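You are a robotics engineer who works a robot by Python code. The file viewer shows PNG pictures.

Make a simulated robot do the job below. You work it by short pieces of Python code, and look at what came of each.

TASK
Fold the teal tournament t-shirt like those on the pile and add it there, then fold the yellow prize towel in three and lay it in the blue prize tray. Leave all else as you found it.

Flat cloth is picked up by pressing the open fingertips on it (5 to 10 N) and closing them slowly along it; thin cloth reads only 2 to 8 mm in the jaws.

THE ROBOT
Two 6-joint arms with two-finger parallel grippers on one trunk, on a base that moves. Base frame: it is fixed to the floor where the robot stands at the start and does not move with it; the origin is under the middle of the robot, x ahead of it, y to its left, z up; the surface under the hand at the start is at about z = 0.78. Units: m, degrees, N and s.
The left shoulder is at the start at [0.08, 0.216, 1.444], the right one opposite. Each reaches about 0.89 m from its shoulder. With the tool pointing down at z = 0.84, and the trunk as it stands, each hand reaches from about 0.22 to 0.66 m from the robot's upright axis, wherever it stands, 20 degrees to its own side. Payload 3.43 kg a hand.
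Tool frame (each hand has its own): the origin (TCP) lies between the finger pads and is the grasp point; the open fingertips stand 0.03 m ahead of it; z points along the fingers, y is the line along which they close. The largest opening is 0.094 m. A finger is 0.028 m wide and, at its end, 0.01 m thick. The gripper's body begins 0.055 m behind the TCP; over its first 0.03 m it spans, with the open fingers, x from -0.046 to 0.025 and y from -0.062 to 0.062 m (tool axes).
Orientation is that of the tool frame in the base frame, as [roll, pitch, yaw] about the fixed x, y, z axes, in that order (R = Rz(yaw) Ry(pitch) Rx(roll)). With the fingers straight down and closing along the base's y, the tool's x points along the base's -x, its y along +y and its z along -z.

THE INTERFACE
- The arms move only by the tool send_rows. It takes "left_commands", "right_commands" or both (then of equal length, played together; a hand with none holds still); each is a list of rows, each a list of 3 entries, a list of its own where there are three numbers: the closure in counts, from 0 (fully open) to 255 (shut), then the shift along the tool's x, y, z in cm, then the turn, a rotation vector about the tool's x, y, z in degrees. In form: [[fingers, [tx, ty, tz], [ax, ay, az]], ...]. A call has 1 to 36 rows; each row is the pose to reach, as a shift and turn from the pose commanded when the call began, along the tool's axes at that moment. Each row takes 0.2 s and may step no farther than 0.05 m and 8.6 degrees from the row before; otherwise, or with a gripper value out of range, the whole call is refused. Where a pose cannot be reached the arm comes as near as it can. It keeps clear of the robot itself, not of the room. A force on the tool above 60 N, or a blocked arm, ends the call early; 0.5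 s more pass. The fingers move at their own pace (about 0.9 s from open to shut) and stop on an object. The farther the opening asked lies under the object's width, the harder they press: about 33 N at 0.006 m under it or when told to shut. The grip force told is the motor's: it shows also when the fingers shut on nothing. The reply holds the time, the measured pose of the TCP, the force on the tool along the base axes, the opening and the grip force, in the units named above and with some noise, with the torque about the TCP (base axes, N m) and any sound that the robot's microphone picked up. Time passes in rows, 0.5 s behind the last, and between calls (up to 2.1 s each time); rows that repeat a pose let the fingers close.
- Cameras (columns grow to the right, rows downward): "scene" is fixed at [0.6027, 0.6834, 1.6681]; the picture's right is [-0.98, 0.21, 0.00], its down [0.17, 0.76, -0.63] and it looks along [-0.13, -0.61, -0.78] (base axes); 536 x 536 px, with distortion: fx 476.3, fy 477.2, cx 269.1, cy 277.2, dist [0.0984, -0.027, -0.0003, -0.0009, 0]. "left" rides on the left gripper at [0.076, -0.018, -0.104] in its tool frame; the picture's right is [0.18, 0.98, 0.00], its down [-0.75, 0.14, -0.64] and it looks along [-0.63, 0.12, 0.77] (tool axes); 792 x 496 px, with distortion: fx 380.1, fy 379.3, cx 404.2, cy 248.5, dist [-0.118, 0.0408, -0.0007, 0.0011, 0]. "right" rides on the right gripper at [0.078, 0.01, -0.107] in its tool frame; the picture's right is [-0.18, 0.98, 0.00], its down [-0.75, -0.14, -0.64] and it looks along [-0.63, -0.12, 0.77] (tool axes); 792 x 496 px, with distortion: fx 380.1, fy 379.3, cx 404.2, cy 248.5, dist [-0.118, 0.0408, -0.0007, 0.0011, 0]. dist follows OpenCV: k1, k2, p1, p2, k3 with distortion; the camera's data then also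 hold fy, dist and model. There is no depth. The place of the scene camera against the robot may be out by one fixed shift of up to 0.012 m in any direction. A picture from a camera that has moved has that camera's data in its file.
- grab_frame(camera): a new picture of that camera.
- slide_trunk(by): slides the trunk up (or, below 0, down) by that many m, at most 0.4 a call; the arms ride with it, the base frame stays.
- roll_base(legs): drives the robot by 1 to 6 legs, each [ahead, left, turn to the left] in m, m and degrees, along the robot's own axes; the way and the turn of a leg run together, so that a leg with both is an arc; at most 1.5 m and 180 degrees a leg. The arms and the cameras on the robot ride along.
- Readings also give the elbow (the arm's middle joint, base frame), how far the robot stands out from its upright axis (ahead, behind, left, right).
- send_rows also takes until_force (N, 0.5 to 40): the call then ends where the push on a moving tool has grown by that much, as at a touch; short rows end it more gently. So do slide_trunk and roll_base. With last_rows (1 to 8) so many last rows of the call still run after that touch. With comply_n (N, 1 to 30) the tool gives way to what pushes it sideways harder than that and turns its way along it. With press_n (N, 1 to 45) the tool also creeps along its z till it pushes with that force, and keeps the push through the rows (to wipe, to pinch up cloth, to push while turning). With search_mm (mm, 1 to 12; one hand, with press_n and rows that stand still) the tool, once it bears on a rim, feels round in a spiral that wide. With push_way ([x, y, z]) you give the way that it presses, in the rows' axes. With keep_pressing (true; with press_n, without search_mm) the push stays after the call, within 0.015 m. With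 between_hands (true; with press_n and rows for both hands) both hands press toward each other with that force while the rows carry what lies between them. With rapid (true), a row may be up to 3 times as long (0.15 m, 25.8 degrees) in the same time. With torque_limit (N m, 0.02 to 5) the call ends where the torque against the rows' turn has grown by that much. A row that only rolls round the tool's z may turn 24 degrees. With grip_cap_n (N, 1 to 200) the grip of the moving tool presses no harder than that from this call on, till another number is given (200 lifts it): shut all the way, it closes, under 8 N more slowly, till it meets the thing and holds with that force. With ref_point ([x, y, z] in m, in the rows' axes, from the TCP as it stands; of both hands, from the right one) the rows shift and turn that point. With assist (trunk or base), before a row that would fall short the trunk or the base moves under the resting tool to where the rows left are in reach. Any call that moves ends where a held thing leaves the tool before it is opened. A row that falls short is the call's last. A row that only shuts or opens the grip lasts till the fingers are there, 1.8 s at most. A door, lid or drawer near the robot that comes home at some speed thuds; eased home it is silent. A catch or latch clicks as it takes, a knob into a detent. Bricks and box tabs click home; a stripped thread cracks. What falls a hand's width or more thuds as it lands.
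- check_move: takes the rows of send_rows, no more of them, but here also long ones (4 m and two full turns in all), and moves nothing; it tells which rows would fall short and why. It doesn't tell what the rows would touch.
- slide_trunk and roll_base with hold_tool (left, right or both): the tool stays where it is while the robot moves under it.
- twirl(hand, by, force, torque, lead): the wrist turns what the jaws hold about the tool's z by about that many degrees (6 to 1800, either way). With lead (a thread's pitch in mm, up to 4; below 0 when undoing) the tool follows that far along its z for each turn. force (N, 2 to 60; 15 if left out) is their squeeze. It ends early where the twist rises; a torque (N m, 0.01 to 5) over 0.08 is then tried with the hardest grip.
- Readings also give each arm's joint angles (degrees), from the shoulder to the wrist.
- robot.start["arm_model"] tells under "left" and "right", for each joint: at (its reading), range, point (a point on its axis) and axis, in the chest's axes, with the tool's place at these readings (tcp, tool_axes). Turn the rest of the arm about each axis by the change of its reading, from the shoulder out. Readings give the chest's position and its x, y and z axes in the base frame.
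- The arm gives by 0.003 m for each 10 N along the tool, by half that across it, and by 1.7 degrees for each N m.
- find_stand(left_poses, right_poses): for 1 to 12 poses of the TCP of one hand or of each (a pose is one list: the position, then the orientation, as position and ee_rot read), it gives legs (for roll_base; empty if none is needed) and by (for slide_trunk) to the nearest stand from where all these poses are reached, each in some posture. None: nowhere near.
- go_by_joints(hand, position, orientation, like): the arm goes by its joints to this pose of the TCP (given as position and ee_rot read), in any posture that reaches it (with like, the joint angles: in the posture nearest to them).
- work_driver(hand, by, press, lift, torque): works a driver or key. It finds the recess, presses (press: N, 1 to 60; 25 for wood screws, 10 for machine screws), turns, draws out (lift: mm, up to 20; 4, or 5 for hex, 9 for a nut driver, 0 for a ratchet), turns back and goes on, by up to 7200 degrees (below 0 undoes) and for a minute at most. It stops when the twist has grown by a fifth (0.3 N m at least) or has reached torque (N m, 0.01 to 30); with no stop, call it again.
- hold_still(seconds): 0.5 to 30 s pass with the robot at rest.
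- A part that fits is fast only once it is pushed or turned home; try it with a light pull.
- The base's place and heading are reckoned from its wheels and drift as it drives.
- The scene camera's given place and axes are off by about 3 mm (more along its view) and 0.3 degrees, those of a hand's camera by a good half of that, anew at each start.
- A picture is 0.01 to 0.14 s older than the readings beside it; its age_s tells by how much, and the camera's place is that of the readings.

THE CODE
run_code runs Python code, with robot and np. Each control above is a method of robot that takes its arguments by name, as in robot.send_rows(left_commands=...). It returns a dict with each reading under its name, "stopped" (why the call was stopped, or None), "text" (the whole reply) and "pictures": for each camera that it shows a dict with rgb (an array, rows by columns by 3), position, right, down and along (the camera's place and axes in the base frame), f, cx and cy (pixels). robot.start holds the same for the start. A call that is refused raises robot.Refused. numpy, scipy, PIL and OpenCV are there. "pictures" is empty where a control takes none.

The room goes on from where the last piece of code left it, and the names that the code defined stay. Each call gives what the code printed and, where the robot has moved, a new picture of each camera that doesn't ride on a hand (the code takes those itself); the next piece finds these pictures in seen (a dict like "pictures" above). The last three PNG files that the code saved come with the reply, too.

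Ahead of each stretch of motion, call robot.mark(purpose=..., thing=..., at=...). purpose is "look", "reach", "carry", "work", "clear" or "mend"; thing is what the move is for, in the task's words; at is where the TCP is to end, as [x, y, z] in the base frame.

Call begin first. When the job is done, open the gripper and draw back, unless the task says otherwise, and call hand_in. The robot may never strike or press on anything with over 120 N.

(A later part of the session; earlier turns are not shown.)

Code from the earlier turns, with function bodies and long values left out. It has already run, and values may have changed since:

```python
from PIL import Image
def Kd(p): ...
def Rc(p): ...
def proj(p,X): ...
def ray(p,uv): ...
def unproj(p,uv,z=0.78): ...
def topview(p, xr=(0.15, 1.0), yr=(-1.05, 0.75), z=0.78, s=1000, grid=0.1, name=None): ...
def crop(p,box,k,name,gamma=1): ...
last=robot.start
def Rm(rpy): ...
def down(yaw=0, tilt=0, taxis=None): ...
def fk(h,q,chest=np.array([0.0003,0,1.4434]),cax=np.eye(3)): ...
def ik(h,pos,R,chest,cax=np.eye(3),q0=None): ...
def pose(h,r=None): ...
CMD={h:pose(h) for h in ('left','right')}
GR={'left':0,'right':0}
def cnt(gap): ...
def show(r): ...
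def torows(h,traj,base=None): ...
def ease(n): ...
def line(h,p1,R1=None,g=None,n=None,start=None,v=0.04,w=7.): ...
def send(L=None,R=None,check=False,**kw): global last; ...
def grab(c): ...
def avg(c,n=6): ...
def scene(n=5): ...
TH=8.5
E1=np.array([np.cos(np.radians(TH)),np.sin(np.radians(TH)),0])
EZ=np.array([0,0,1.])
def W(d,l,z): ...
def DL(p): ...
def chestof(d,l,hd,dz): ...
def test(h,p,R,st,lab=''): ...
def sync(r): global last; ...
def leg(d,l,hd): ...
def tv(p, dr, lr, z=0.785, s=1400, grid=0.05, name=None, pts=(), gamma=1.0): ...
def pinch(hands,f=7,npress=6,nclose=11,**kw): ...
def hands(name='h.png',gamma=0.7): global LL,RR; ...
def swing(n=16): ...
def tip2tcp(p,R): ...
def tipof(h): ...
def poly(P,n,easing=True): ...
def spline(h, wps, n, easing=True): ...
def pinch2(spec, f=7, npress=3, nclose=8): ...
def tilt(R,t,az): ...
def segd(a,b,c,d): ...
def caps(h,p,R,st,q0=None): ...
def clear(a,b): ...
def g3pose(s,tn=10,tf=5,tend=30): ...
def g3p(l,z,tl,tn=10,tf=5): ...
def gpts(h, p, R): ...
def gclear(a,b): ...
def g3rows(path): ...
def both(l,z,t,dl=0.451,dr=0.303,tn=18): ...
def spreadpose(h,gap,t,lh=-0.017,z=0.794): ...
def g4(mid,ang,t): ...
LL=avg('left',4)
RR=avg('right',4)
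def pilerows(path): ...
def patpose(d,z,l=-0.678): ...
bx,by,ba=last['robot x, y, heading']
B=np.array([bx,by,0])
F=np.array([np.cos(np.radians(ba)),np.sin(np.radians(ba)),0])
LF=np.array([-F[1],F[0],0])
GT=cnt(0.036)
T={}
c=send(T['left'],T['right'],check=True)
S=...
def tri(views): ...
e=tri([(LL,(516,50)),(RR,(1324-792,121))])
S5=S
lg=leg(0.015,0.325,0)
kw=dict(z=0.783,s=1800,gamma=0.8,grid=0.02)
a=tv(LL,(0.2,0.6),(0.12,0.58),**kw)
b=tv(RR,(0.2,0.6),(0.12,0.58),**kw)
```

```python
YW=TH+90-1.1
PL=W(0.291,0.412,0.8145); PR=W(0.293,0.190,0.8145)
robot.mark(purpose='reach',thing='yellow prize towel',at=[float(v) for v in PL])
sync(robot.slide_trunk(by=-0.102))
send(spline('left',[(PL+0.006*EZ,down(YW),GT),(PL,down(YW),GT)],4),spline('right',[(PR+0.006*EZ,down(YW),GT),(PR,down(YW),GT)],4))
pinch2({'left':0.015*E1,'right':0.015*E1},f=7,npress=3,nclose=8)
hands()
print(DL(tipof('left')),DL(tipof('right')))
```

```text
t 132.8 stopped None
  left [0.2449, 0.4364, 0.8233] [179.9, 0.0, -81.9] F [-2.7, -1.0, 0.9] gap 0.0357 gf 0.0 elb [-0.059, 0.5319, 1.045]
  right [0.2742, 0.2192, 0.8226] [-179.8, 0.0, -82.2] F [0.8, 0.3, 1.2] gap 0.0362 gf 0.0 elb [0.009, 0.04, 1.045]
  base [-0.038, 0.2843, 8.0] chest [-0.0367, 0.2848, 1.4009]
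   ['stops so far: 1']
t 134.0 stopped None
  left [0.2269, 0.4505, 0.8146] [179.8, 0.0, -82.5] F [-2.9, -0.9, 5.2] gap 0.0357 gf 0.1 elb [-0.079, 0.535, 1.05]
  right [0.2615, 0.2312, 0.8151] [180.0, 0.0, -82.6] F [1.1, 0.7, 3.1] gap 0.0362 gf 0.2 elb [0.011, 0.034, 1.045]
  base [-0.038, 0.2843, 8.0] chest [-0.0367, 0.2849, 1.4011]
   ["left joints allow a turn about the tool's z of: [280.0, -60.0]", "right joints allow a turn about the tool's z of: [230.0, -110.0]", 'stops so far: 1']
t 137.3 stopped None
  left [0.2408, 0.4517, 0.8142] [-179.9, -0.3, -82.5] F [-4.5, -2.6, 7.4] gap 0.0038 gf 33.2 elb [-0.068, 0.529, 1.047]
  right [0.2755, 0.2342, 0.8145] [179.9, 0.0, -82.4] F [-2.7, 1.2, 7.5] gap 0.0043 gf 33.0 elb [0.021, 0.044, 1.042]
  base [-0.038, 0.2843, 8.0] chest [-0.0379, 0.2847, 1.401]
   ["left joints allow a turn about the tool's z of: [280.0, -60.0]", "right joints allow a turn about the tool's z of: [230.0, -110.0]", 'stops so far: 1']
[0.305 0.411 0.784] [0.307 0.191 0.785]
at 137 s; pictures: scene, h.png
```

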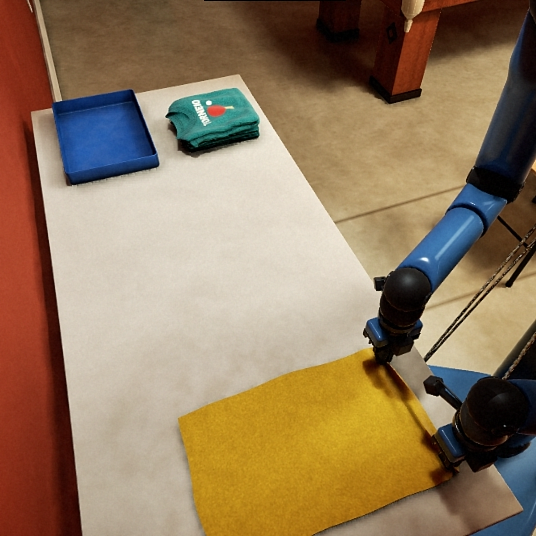

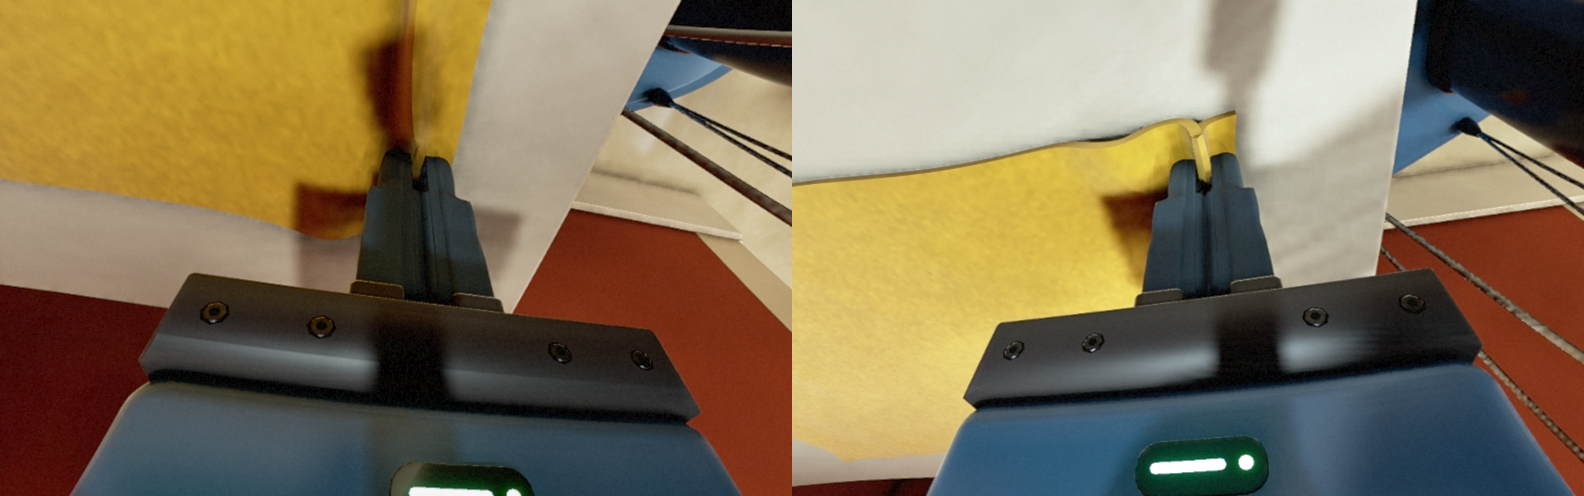

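```python
S=scene(); print('far right corner',DL(unproj(S,(179,418),0.784)[0]),DL(unproj(S5,(172.7,421),0.784)[0]))
tl=DL(tipof('left')); tr=DL(tipof('right'))
def foldrows(tl,tr,dL,dR,dl,zend,hgt,tiltf,n=18):
    TL=[];TR=[]
    for s in ease(n):
        ph=np.pi*s; c=0.75*(1-np.cos(ph))/2+0.25*s
        R=tilt(down(YW),tiltf(s),YW-90)
        for T_,t,dd in ((TL,tl,dL),(TR,tr,dR)):
            T_.append((tip2tcp(W(t[0]+(dd-t[0])*c,t[1]+dl*c,t[2]+(zend-t[2])*s+hgt*np.sin(ph)),R),R,255))
    return TL,TR
for te in (28,22):
    TL,TR=foldrows(tl,tr,0.524,0.521,-0.004,0.796,0.092,lambda s: -te*max(0,(s-0.45)/0.55)**1.3)
    c=send(TL,TR,check=True)
    if 'every row' in c['text']: break
if 'every row' in c['text']:
    print(te)
    robot.mark(purpose='work',thing='yellow prize towel',at=[float(v) for v in TL[-1][0]])
    send(TL,TR); hands()
    S=scene(); tv(S,(0.3,0.82),(0.08,0.58),z=0.787,s=1600,name='a.png')
```

```text
far right corner [0.736 0.182 0.784] [0.749 0.183 0.784]
every row is in reach
28
t 141.3 stopped None
  left [0.4742, 0.4816, 0.8227] [152.1, 0.0, -82.5] F [-2.2, -3.6, 5.1] gap 0.0032 gf 32.8 elb [0.309, 0.501, 1.189]
  right [0.5021, 0.2624, 0.8235] [152.9, 0.0, -82.8] F [1.4, 2.6, 5.0] gap 0.0043 gf 33.2 elb [0.34, 0.181, 1.175]
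  base [-0.038, 0.2843, 8.0] chest [-0.037, 0.2844, 1.401]
   ["left joints allow a turn about the tool's z of: [30.0, -60.0]", "right joints allow a turn about the tool's z of: [250.0, -90.0]", 'stops so far: 1']
at 142 s; pictures: scene, h.png, a.png
```

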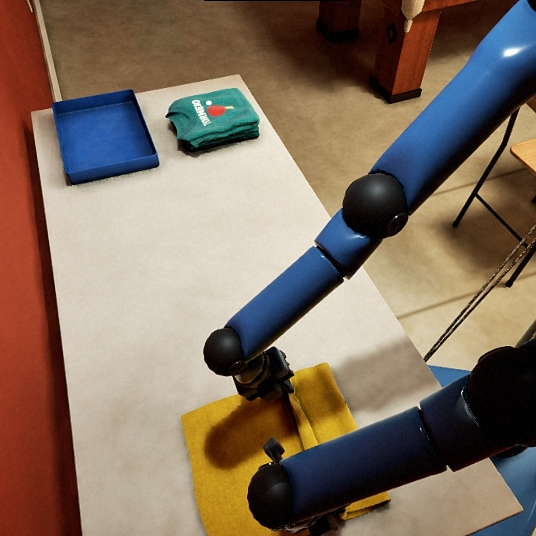

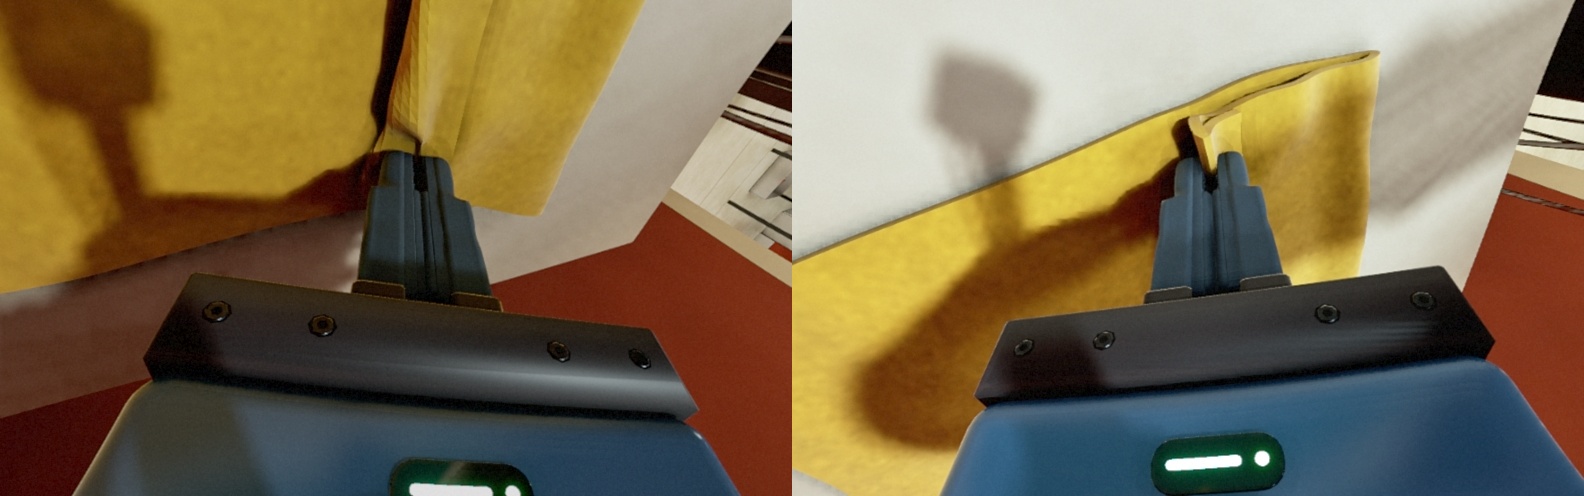

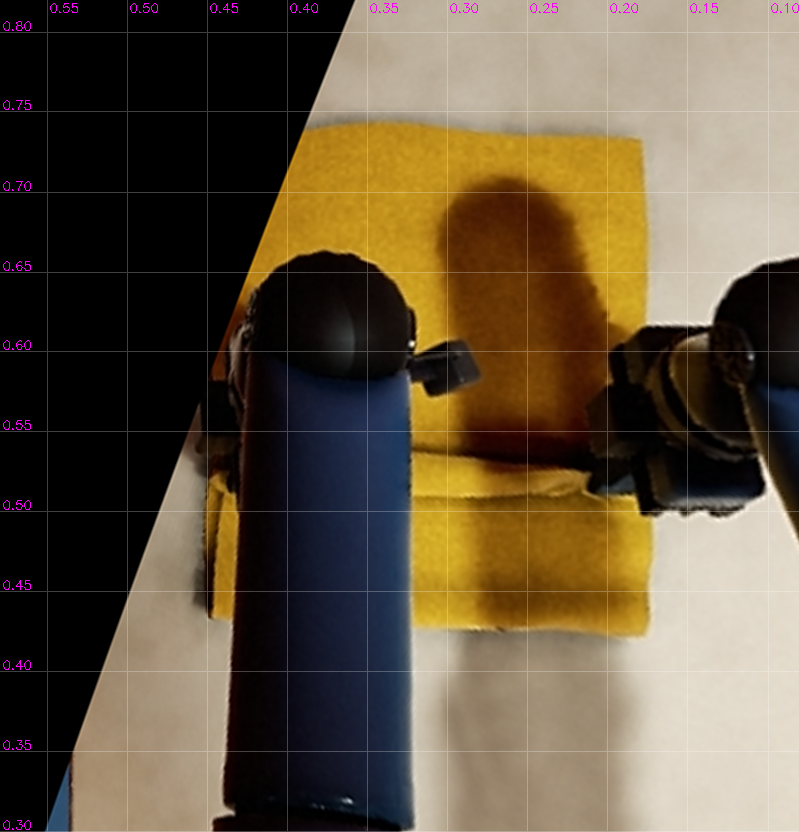

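```python
RR=avg('right',4); LL=avg('left',4)
crop(RR,(330,20,620,200),5,'a.png',0.8)
kw=dict(z=0.785,s=1800,gamma=0.8,grid=0.02)
a=tv(LL,(0.38,0.80),(0.12,0.52),**kw); b=tv(RR,(0.38,0.80),(0.12,0.52),**kw)
Image.fromarray(np.hstack([a,b])).save('b.png')
print(DL(tipof('left')),DL(tipof('right')))
```

```text
[0.524 0.407 0.796] [0.521 0.187 0.796]
at 142 s; pictures: a.png, b.png
```

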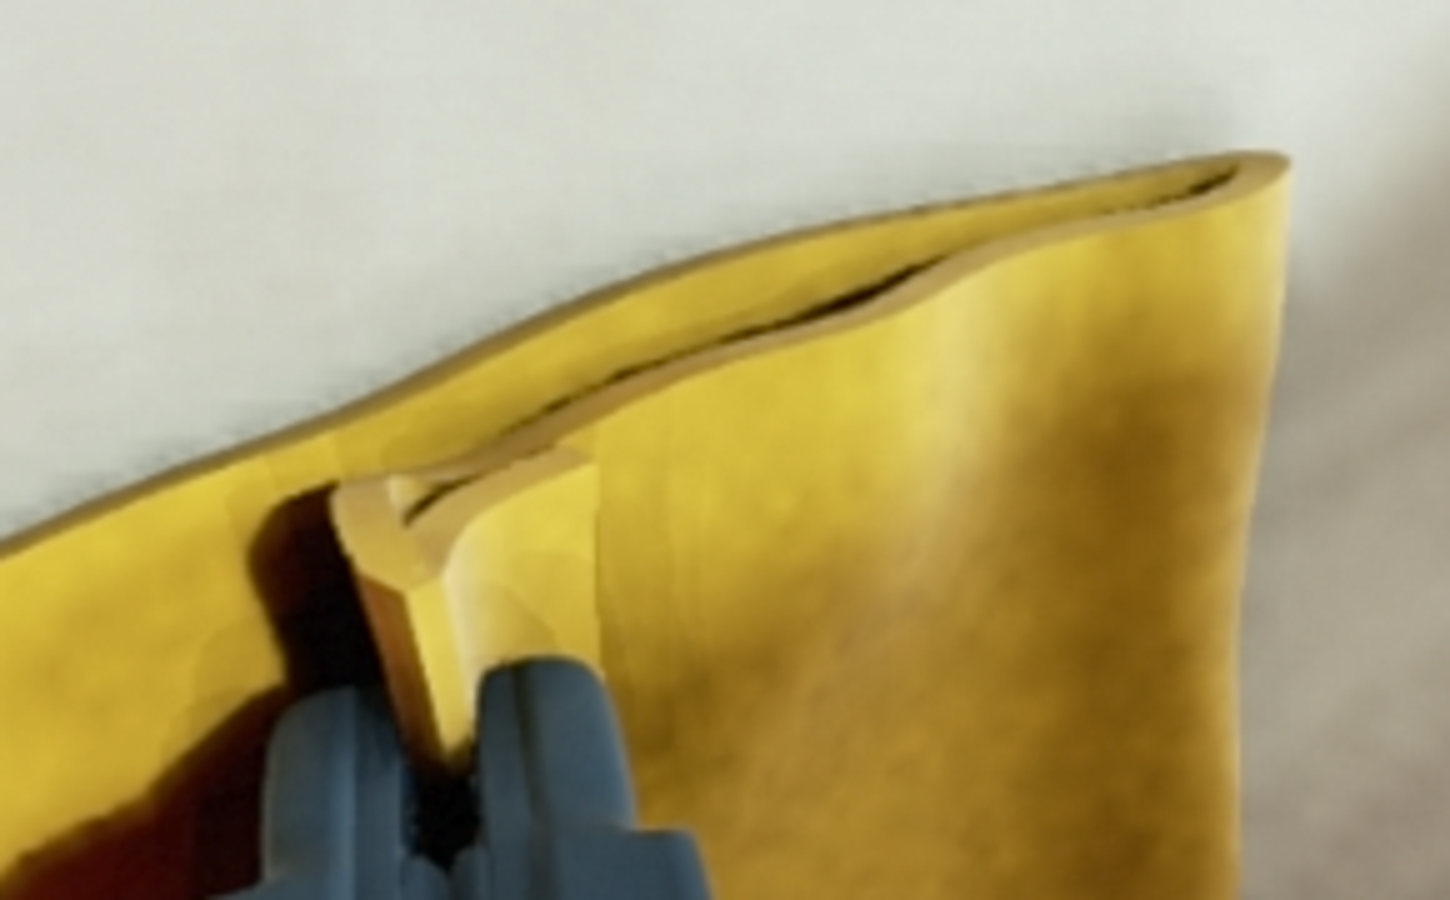

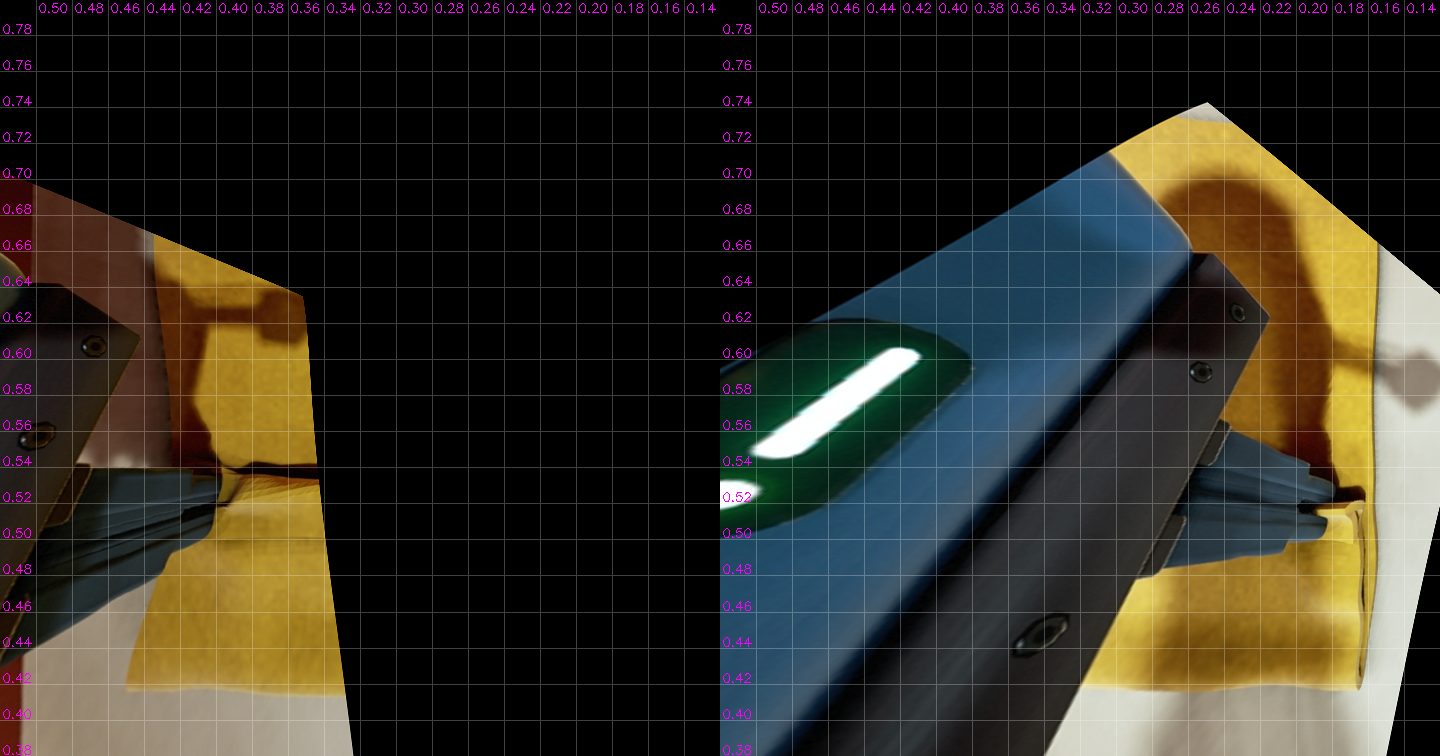

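```python
from scipy.interpolate import PchipInterpolator
K=np.array([[0.5225,0.796,-28],[0.495,0.835,-18],[0.445,0.860,-8],[0.425,0.857,-6],[0.455,0.835,-12],[0.499,0.799,-24]])
tt=np.array([0,0.22,0.47,0.58,0.76,1.0])
path=PchipInterpolator(tt,K)(ease(14))
TL=[];TR=[]
for d,z,t in path:
    R=tilt(down(YW),t,YW-90)
    TL.append((tip2tcp(W(d+0.002,0.407,z),R),R,255)); TR.append((tip2tcp(W(d-0.002,0.185,z),R),R,255))
c=send(TL,TR,check=True)
if 'every row' in c['text']:
    robot.mark(purpose='mend',thing='yellow prize towel',at=[float(v) for v in TL[-1][0]])
    send(TL,TR); hands()
    kw=dict(z=0.785,s=1800,gamma=0.8,grid=0.02)
    a=tv(LL,(0.36,0.76),(0.12,0.52),**kw); b=tv(RR,(0.36,0.76),(0.12,0.52),**kw)
    Image.fromarray(np.hstack([a,b])).save('b.png')
    S=scene(); tv(S,(0.3,0.82),(0.08,0.58),z=0.787,s=1600,name='a.png')
```

```text
every row is in reach
t 144.8 stopped None
  left [0.4495, 0.4779, 0.8249] [155.8, -0.1, -82.6] F [-4.6, -4.5, 3.9] gap 0.0032 gf 32.9 elb [0.228, 0.501, 1.106]
  right [0.4761, 0.2568, 0.8279] [157.1, 0.2, -83.0] F [0.5, 3.6, 3.7] gap 0.0043 gf 33.0 elb [0.267, 0.1559, 1.102]
  base [-0.038, 0.2843, 8.0] chest [-0.037, 0.2849, 1.4004]
   ["left joints allow a turn about the tool's z of: [270.0, -70.0]", "right joints allow a turn about the tool's z of: [240.0, -90.0]", 'stops so far: 1']
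at 145 s; pictures: scene, h.png, b.png, a.png
```

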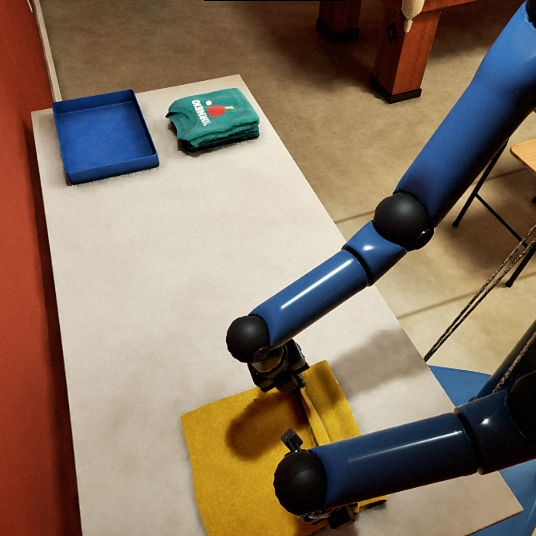

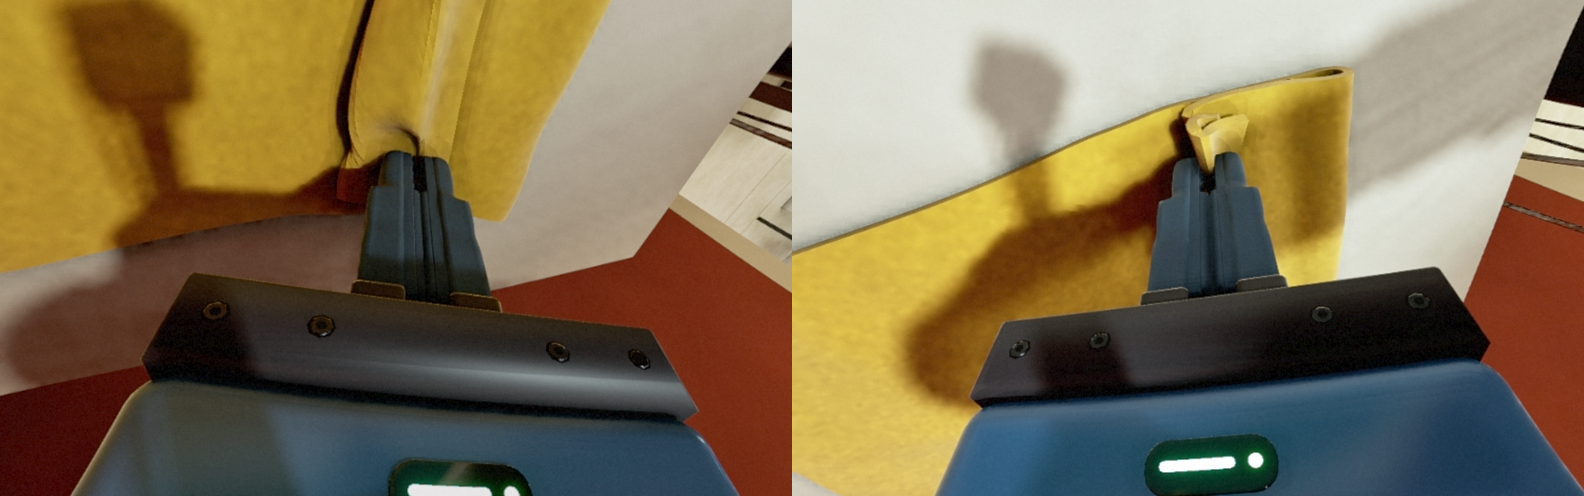

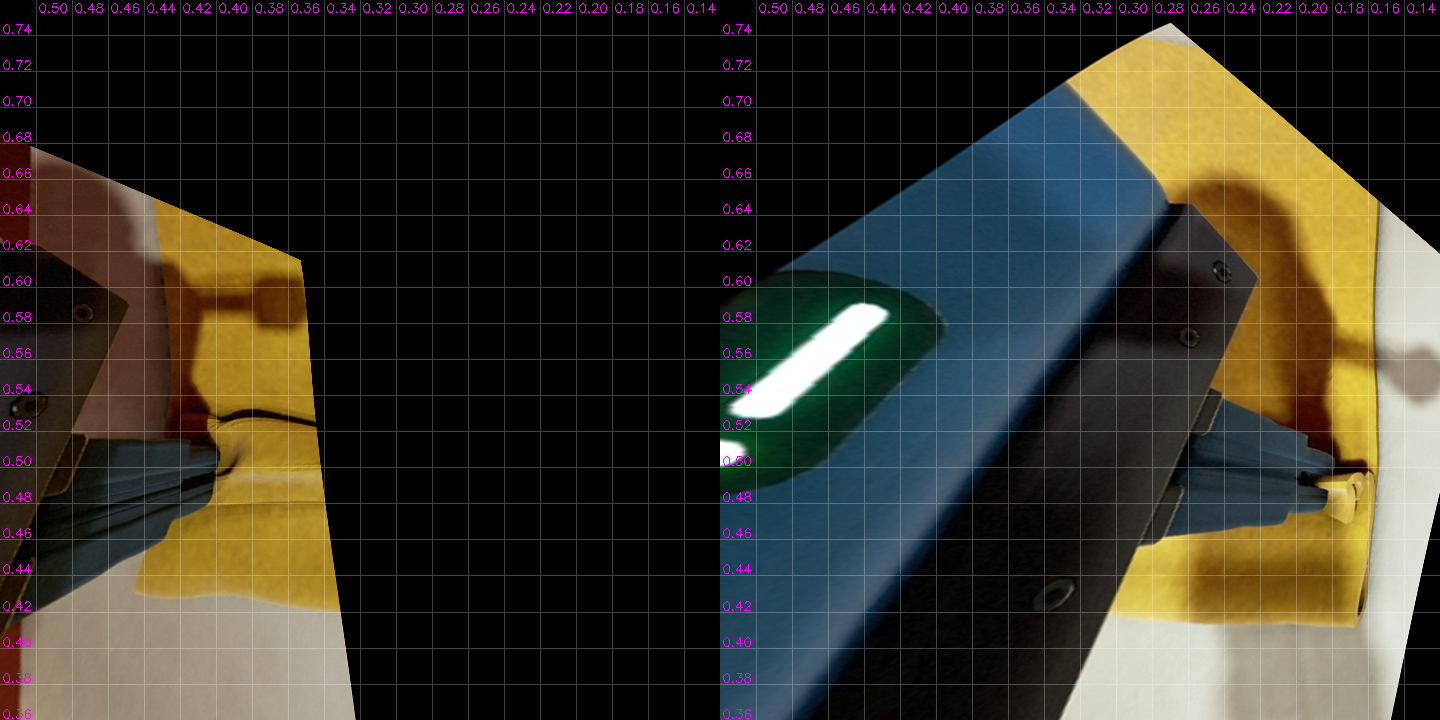

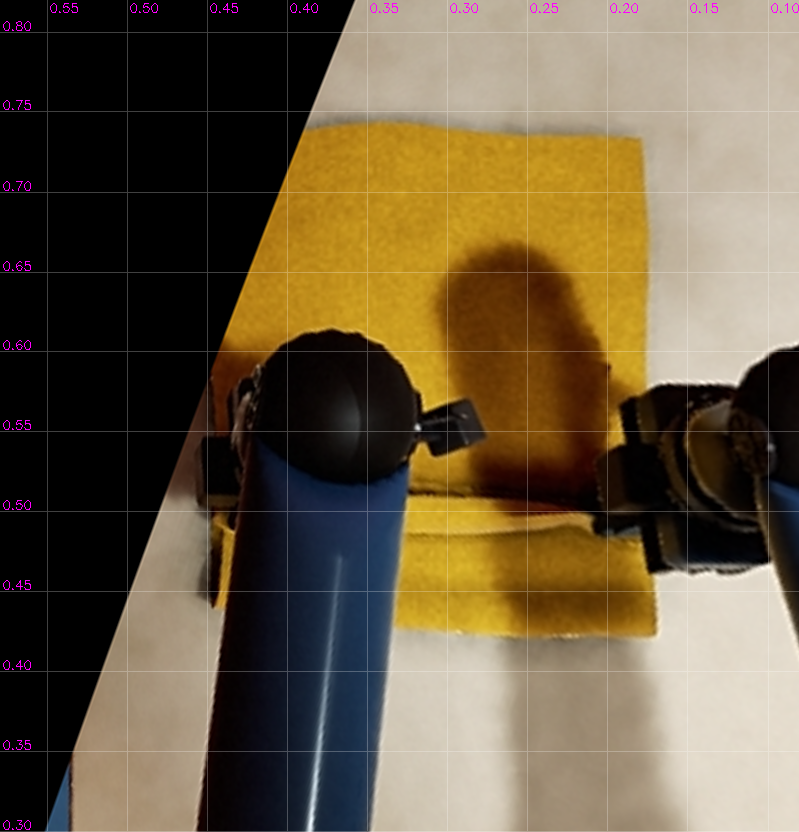

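```python
TL=[];TR=[]
for s in ease(5):
    R=tilt(down(YW),-24-2*s,YW-90); z=0.799+0.008*np.sin(np.pi*s)
    TL.append((tip2tcp(W(0.501+0.035*s,0.407,z),R),R,255)); TR.append((tip2tcp(W(0.497+0.027*s,0.185,z),R),R,255))
c=send(TL,TR,check=True)
if 'every row' in c['text']:
    robot.mark(purpose='mend',thing='yellow prize towel',at=[float(v) for v in TL[-1][0]])
    send(TL,TR); hands()
    kw=dict(z=0.788,s=1800,gamma=0.8,grid=0.02)
    a=tv(LL,(0.36,0.76),(0.12,0.52),**kw); b=tv(RR,(0.36,0.76),(0.12,0.52),**kw)
    Image.fromarray(np.hstack([a,b])).save('b.png')
```

```text
every row is in reach
t 146.3 stopped None
  left [0.4836, 0.4827, 0.8243] [153.8, 0.1, -82.7] F [-3.0, -3.8, 4.0] gap 0.0032 gf 33.6 elb [0.309, 0.5011, 1.188]
  right [0.5044, 0.2609, 0.8268] [154.6, 0.1, -82.9] F [2.2, 4.4, 4.1] gap 0.0043 gf 33.3 elb [0.32, 0.173, 1.15]
  base [-0.038, 0.2843, 8.0] chest [-0.0364, 0.2846, 1.4002]
   ["left joints allow a turn about the tool's z of: [10.0, -70.0]", "right joints allow a turn about the tool's z of: [250.0, -90.0]", 'stops so far: 1']
at 146 s; pictures: scene, h.png, b.png
```

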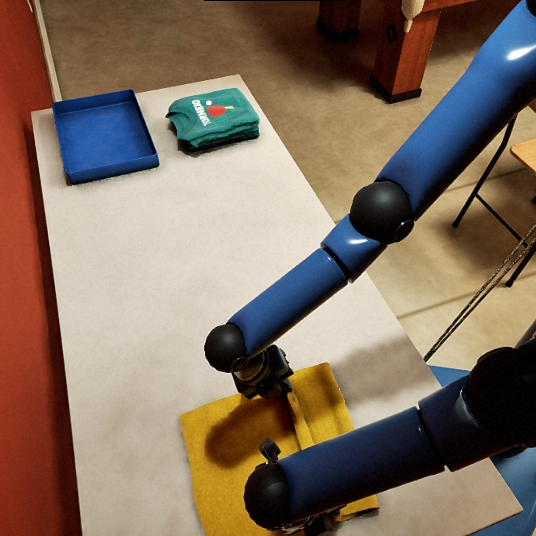

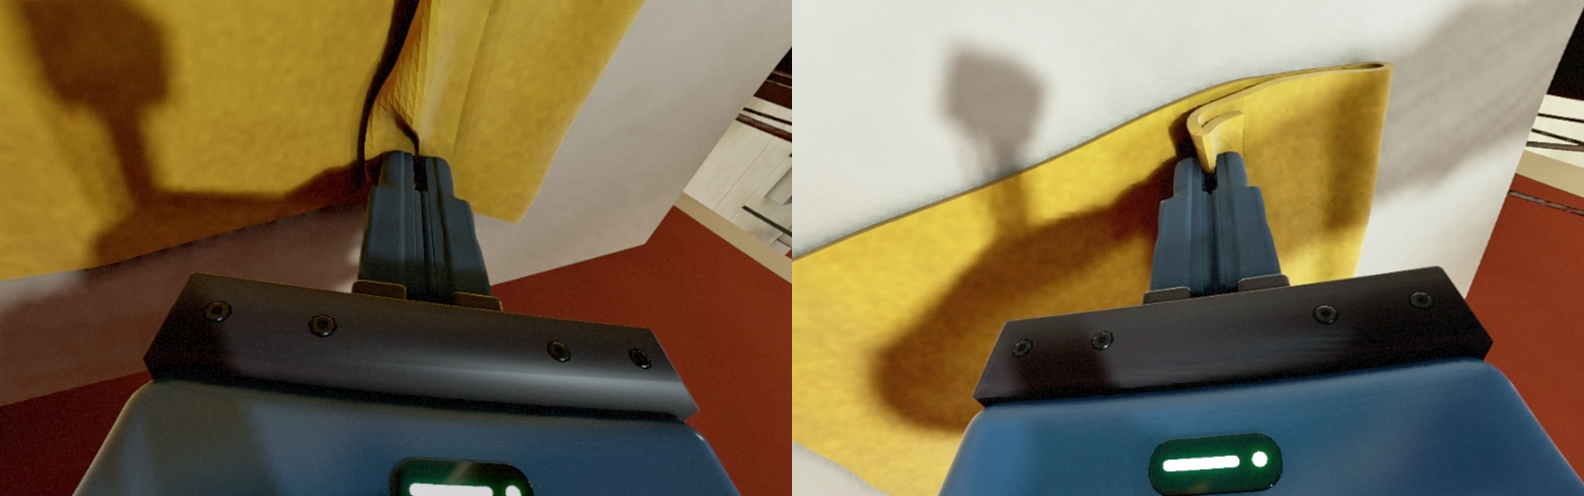

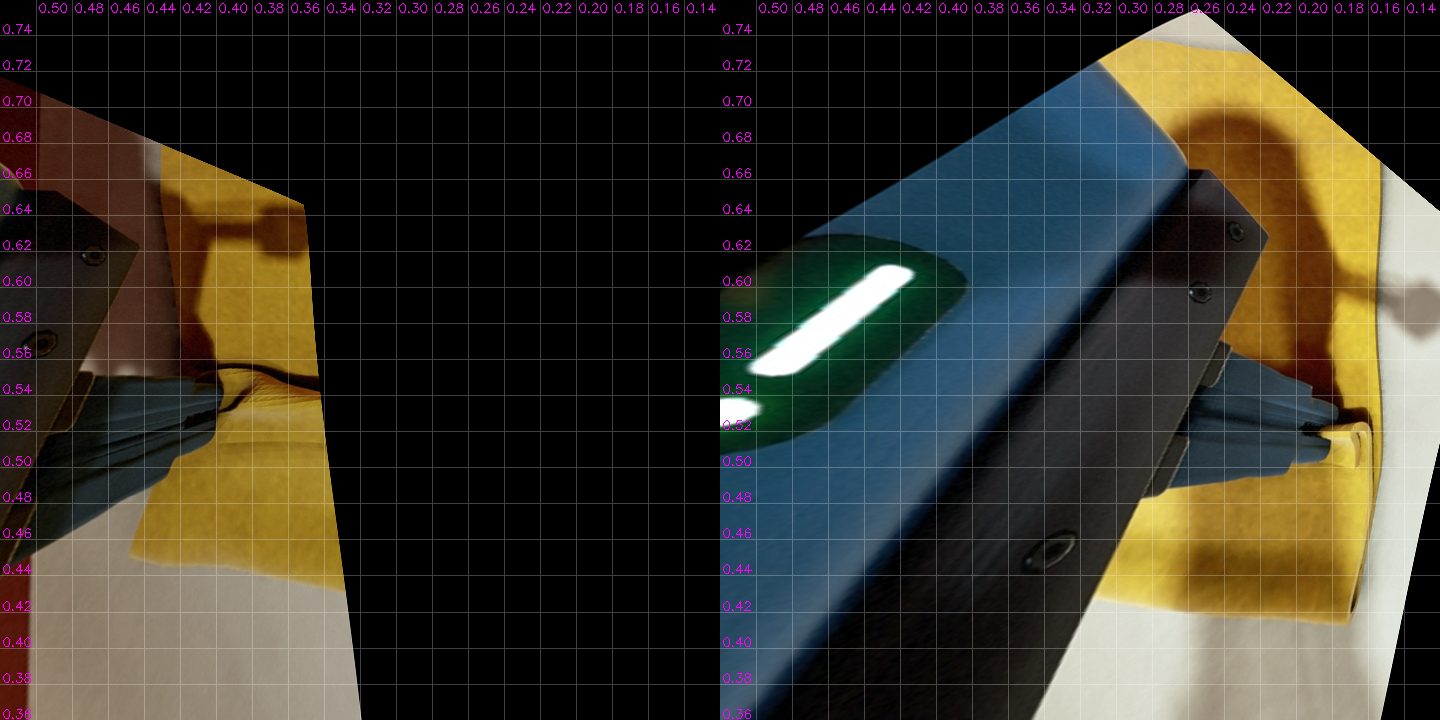

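```python
K=np.array([[0.0,0.798,-26],[0.12,0.845,-16],[0.45,0.885,-3],[0.80,0.85,3],[0.96,0.812,3],[1.0,0.803,0]])
tt=np.array([0,0.2,0.48,0.76,0.93,1.0])
path=PchipInterpolator(tt,K)(ease(16))
TL=[];TR=[]
for c_,z,t in path:
    R=tilt(down(YW),t,YW-90)
    TL.append((tip2tcp(W(0.536+(0.297-0.536)*c_,0.407+0.005*c_,z),R),R,255)); TR.append((tip2tcp(W(0.524+(0.295-0.524)*c_,0.185+0.005*c_,z),R),R,255))
c=send(TL,TR,check=True)
if 'every row' in c['text']:
    robot.mark(purpose='mend',thing='yellow prize towel',at=[float(v) for v in TL[-1][0]])
    send(TL,TR); hands()
    S=scene(); tv(S,(0.22,0.82),(0.08,0.58),z=0.784,s=1600,name='a.png')
```

```text
every row is in reach
t 149.9 stopped None
  left [0.234, 0.452, 0.8307] [179.9, 0.1, -82.7] F [-3.4, -3.9, 3.1] gap 0.0029 gf 33.1 elb [-0.075, 0.532, 1.048]
  right [0.2638, 0.2315, 0.8312] [-179.1, 0.1, -82.8] F [1.3, 2.8, 1.6] gap 0.0043 gf 33.2 elb [0.009, 0.033, 1.045]
  base [-0.0379, 0.2843, 8.0] chest [-0.0363, 0.285, 1.4002]
   ["left joints allow a turn about the tool's z of: [280.0, -60.0]", "right joints allow a turn about the tool's z of: [230.0, -110.0]", 'stops so far: 1']
at 150 s; pictures: scene, h.png, a.png
```

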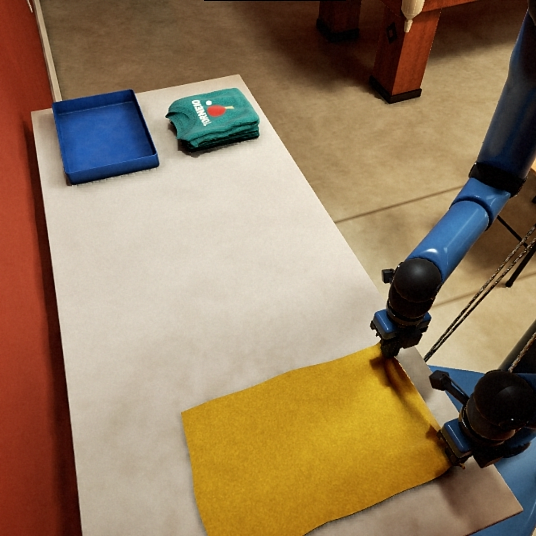

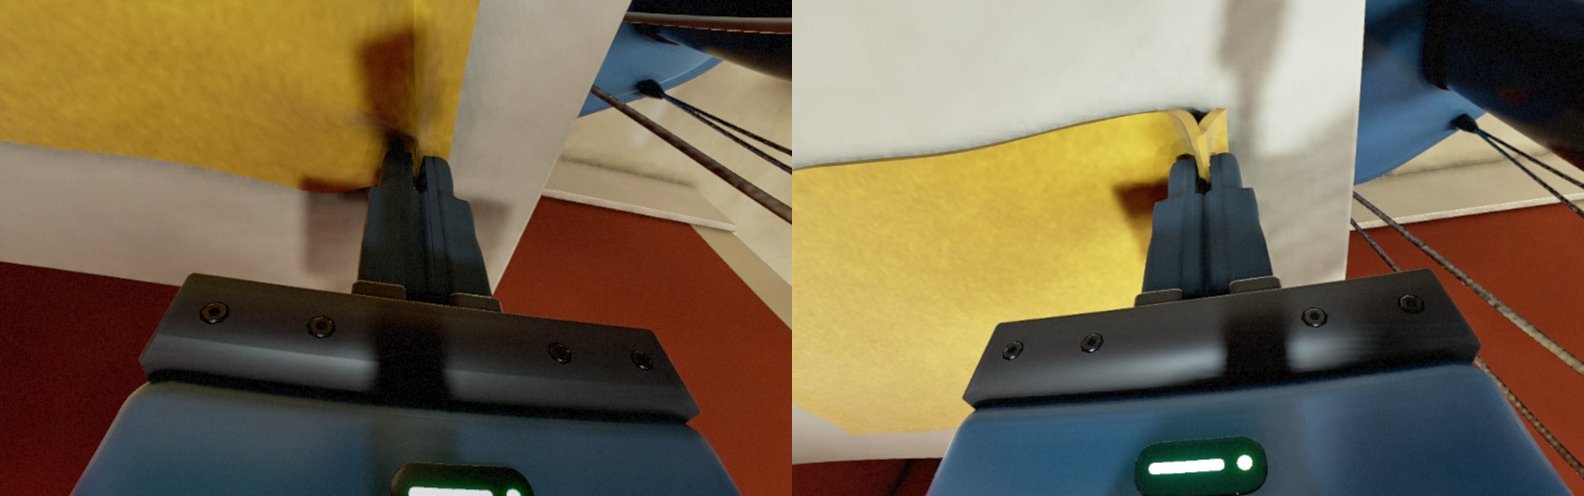

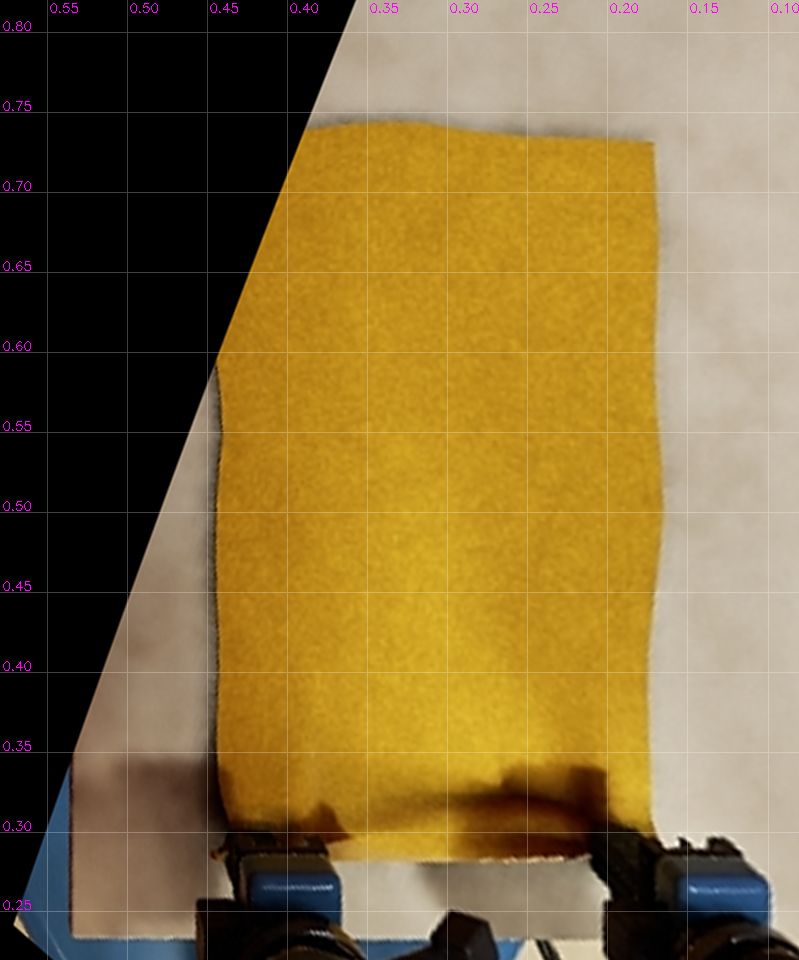

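```python
tl=DL(tipof('left')); tr=DL(tipof('right')); print(tl,tr)
TL,TR=foldrows(tl,tr,0.507,0.502,-0.005,0.799,0.080,lambda s: -28*max(0,(s-0.45)/0.55)**1.3,n=17)
c=send(TL,TR,check=True)
if 'every row' in c['text']:
    robot.mark(purpose='work',thing='yellow prize towel',at=[float(v) for v in TL[-1][0]])
    send(TL,TR); hands()
    kw=dict(z=0.788,s=1800,gamma=0.8,grid=0.02)
    a=tv(LL,(0.36,0.76),(0.12,0.52),**kw); b=tv(RR,(0.36,0.76),(0.12,0.52),**kw)
    Image.fromarray(np.hstack([a,b])).save('b.png')
    S=scene(); tv(S,(0.3,0.82),(0.08,0.58),z=0.787,s=1600,name='a.png')
```

```text
[0.297 0.412 0.803] [0.295 0.19  0.803]
every row is in reach
t 153.9 stopped None
  left [0.4568, 0.4793, 0.8244] [151.9, 0.0, -82.5] F [-2.9, -2.8, 3.4] gap 0.0029 gf 32.5 elb [0.259, 0.501, 1.132]
  right [0.4838, 0.2577, 0.8271] [152.9, 0.1, -82.8] F [1.0, 3.0, 5.4] gap 0.0041 gf 33.2 elb [0.297, 0.166, 1.127]
  base [-0.038, 0.2843, 8.0] chest [-0.0365, 0.285, 1.4003]
   ["left joints allow a turn about the tool's z of: [270.0, -70.0]", "right joints allow a turn about the tool's z of: [250.0, -90.0]", 'stops so far: 1']
at 154 s; pictures: scene, h.png, b.png, a.png
```

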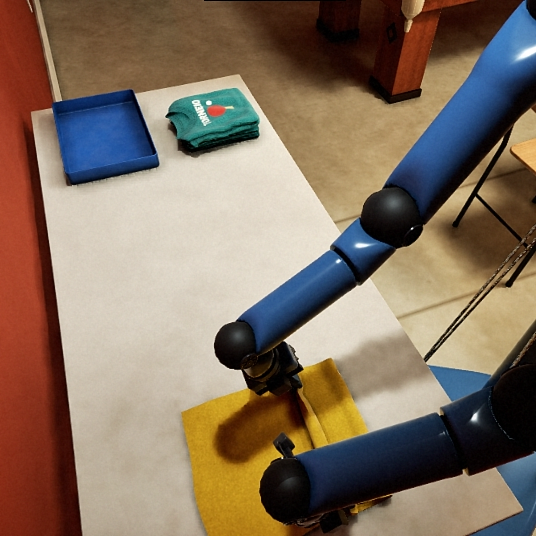

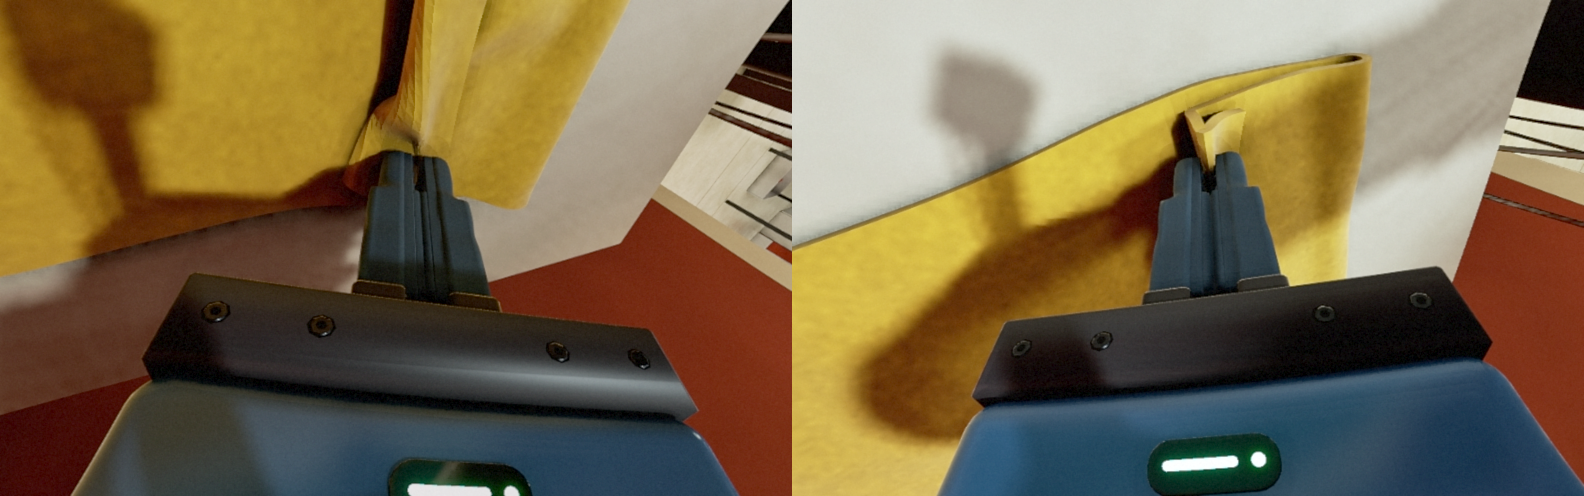

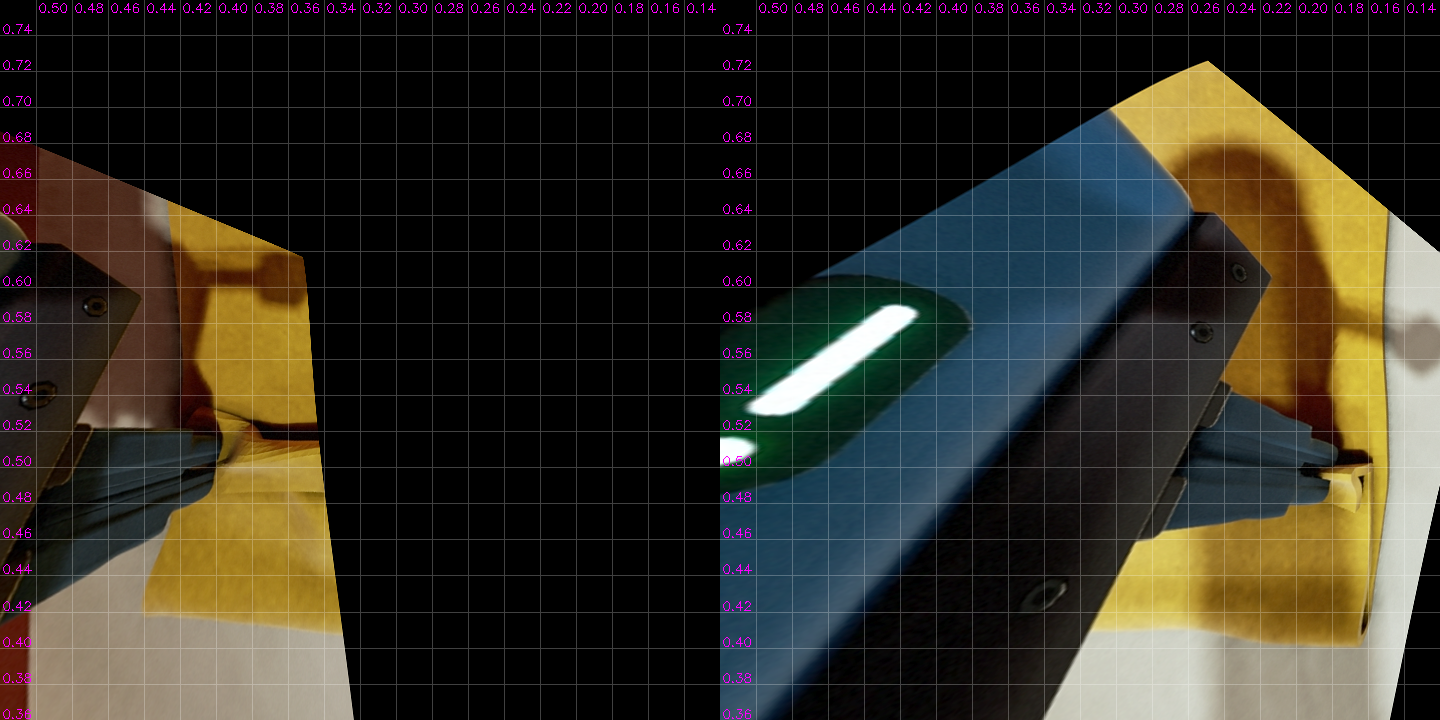

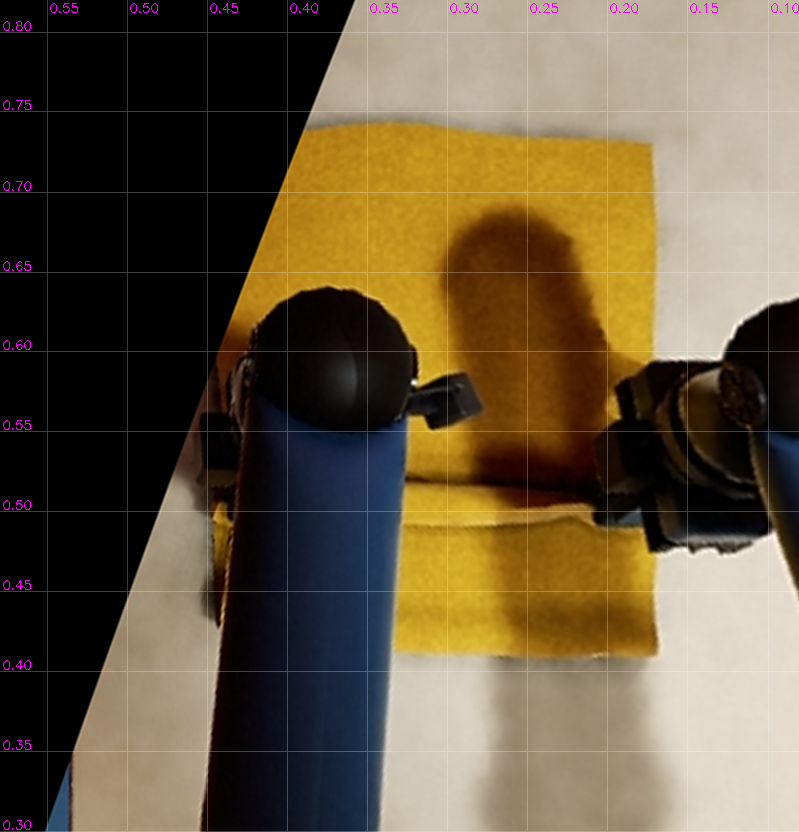

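```python
def tspread(l,dh,gap,t,z,sgn=1):
    # holding finger at dh; the other finger moves along sgn*d
    R=tilt(down(YW),t*sgn,YW-90); y=R.apply([0,1,0]); y=y*np.sign(y@E1)*sgn
    return tip2tcp(W(dh,l,z)+y*(gap/2+0.005),R),R
SP={'left':(0.395,0.461),'right':(0.197,0.455)}
G1=cnt(0.024); T={}
for h in ('left','right'):
    p,R=CMD[h]; pe,Re=tspread(*SP[h],0,7,0.7925)
    T[h]=[(p+0.001*EZ,R,cnt(0.013)),(p+0.003*EZ,R,G1),(p+0.008*EZ+0.004*E1,R,G1)]
    sv=(CMD[h],GR[h]); CMD[h]=T[h][-1][:2]; GR[h]=G1
    Rm_=tilt(down(YW),-16,YW-90)
    T[h]+=spline(h,[(p+0.038*EZ+0.004*E1,Rm_,G1),(pe+0.035*EZ,tilt(down(YW),2,YW-90),255),(pe,Re,255)],10)
    CMD[h],GR[h]=sv
c=send(T['left'],T['right'],check=True)
if 'every row' in c['text']:
    robot.mark(purpose='work',thing='yellow prize towel',at=[float(v) for v in T['left'][-1][0]])
    send(T['left'],T['right']); hands()
```

```text
every row is in reach
t 157.1 stopped None
  left [0.3999, 0.4593, 0.8203] [-173.1, 0.2, -82.9] F [-3.7, -1.4, 1.5] gap 0.0 gf 25.4 elb [0.06, 0.502, 1.039]
  right [0.4225, 0.2607, 0.8233] [-172.4, 0.1, -82.8] F [0.3, 1.8, 0.9] gap 0.0 gf 24.5 elb [0.114, 0.105, 1.039]
  base [-0.038, 0.2843, 8.0] chest [-0.0365, 0.2848, 1.4003]
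   ["left joints allow a turn about the tool's z of: [270.0, -60.0]", "right joints allow a turn about the tool's z of: [240.0, -100.0]", 'stops so far: 1']
at 157 s; pictures: scene, h.png
```

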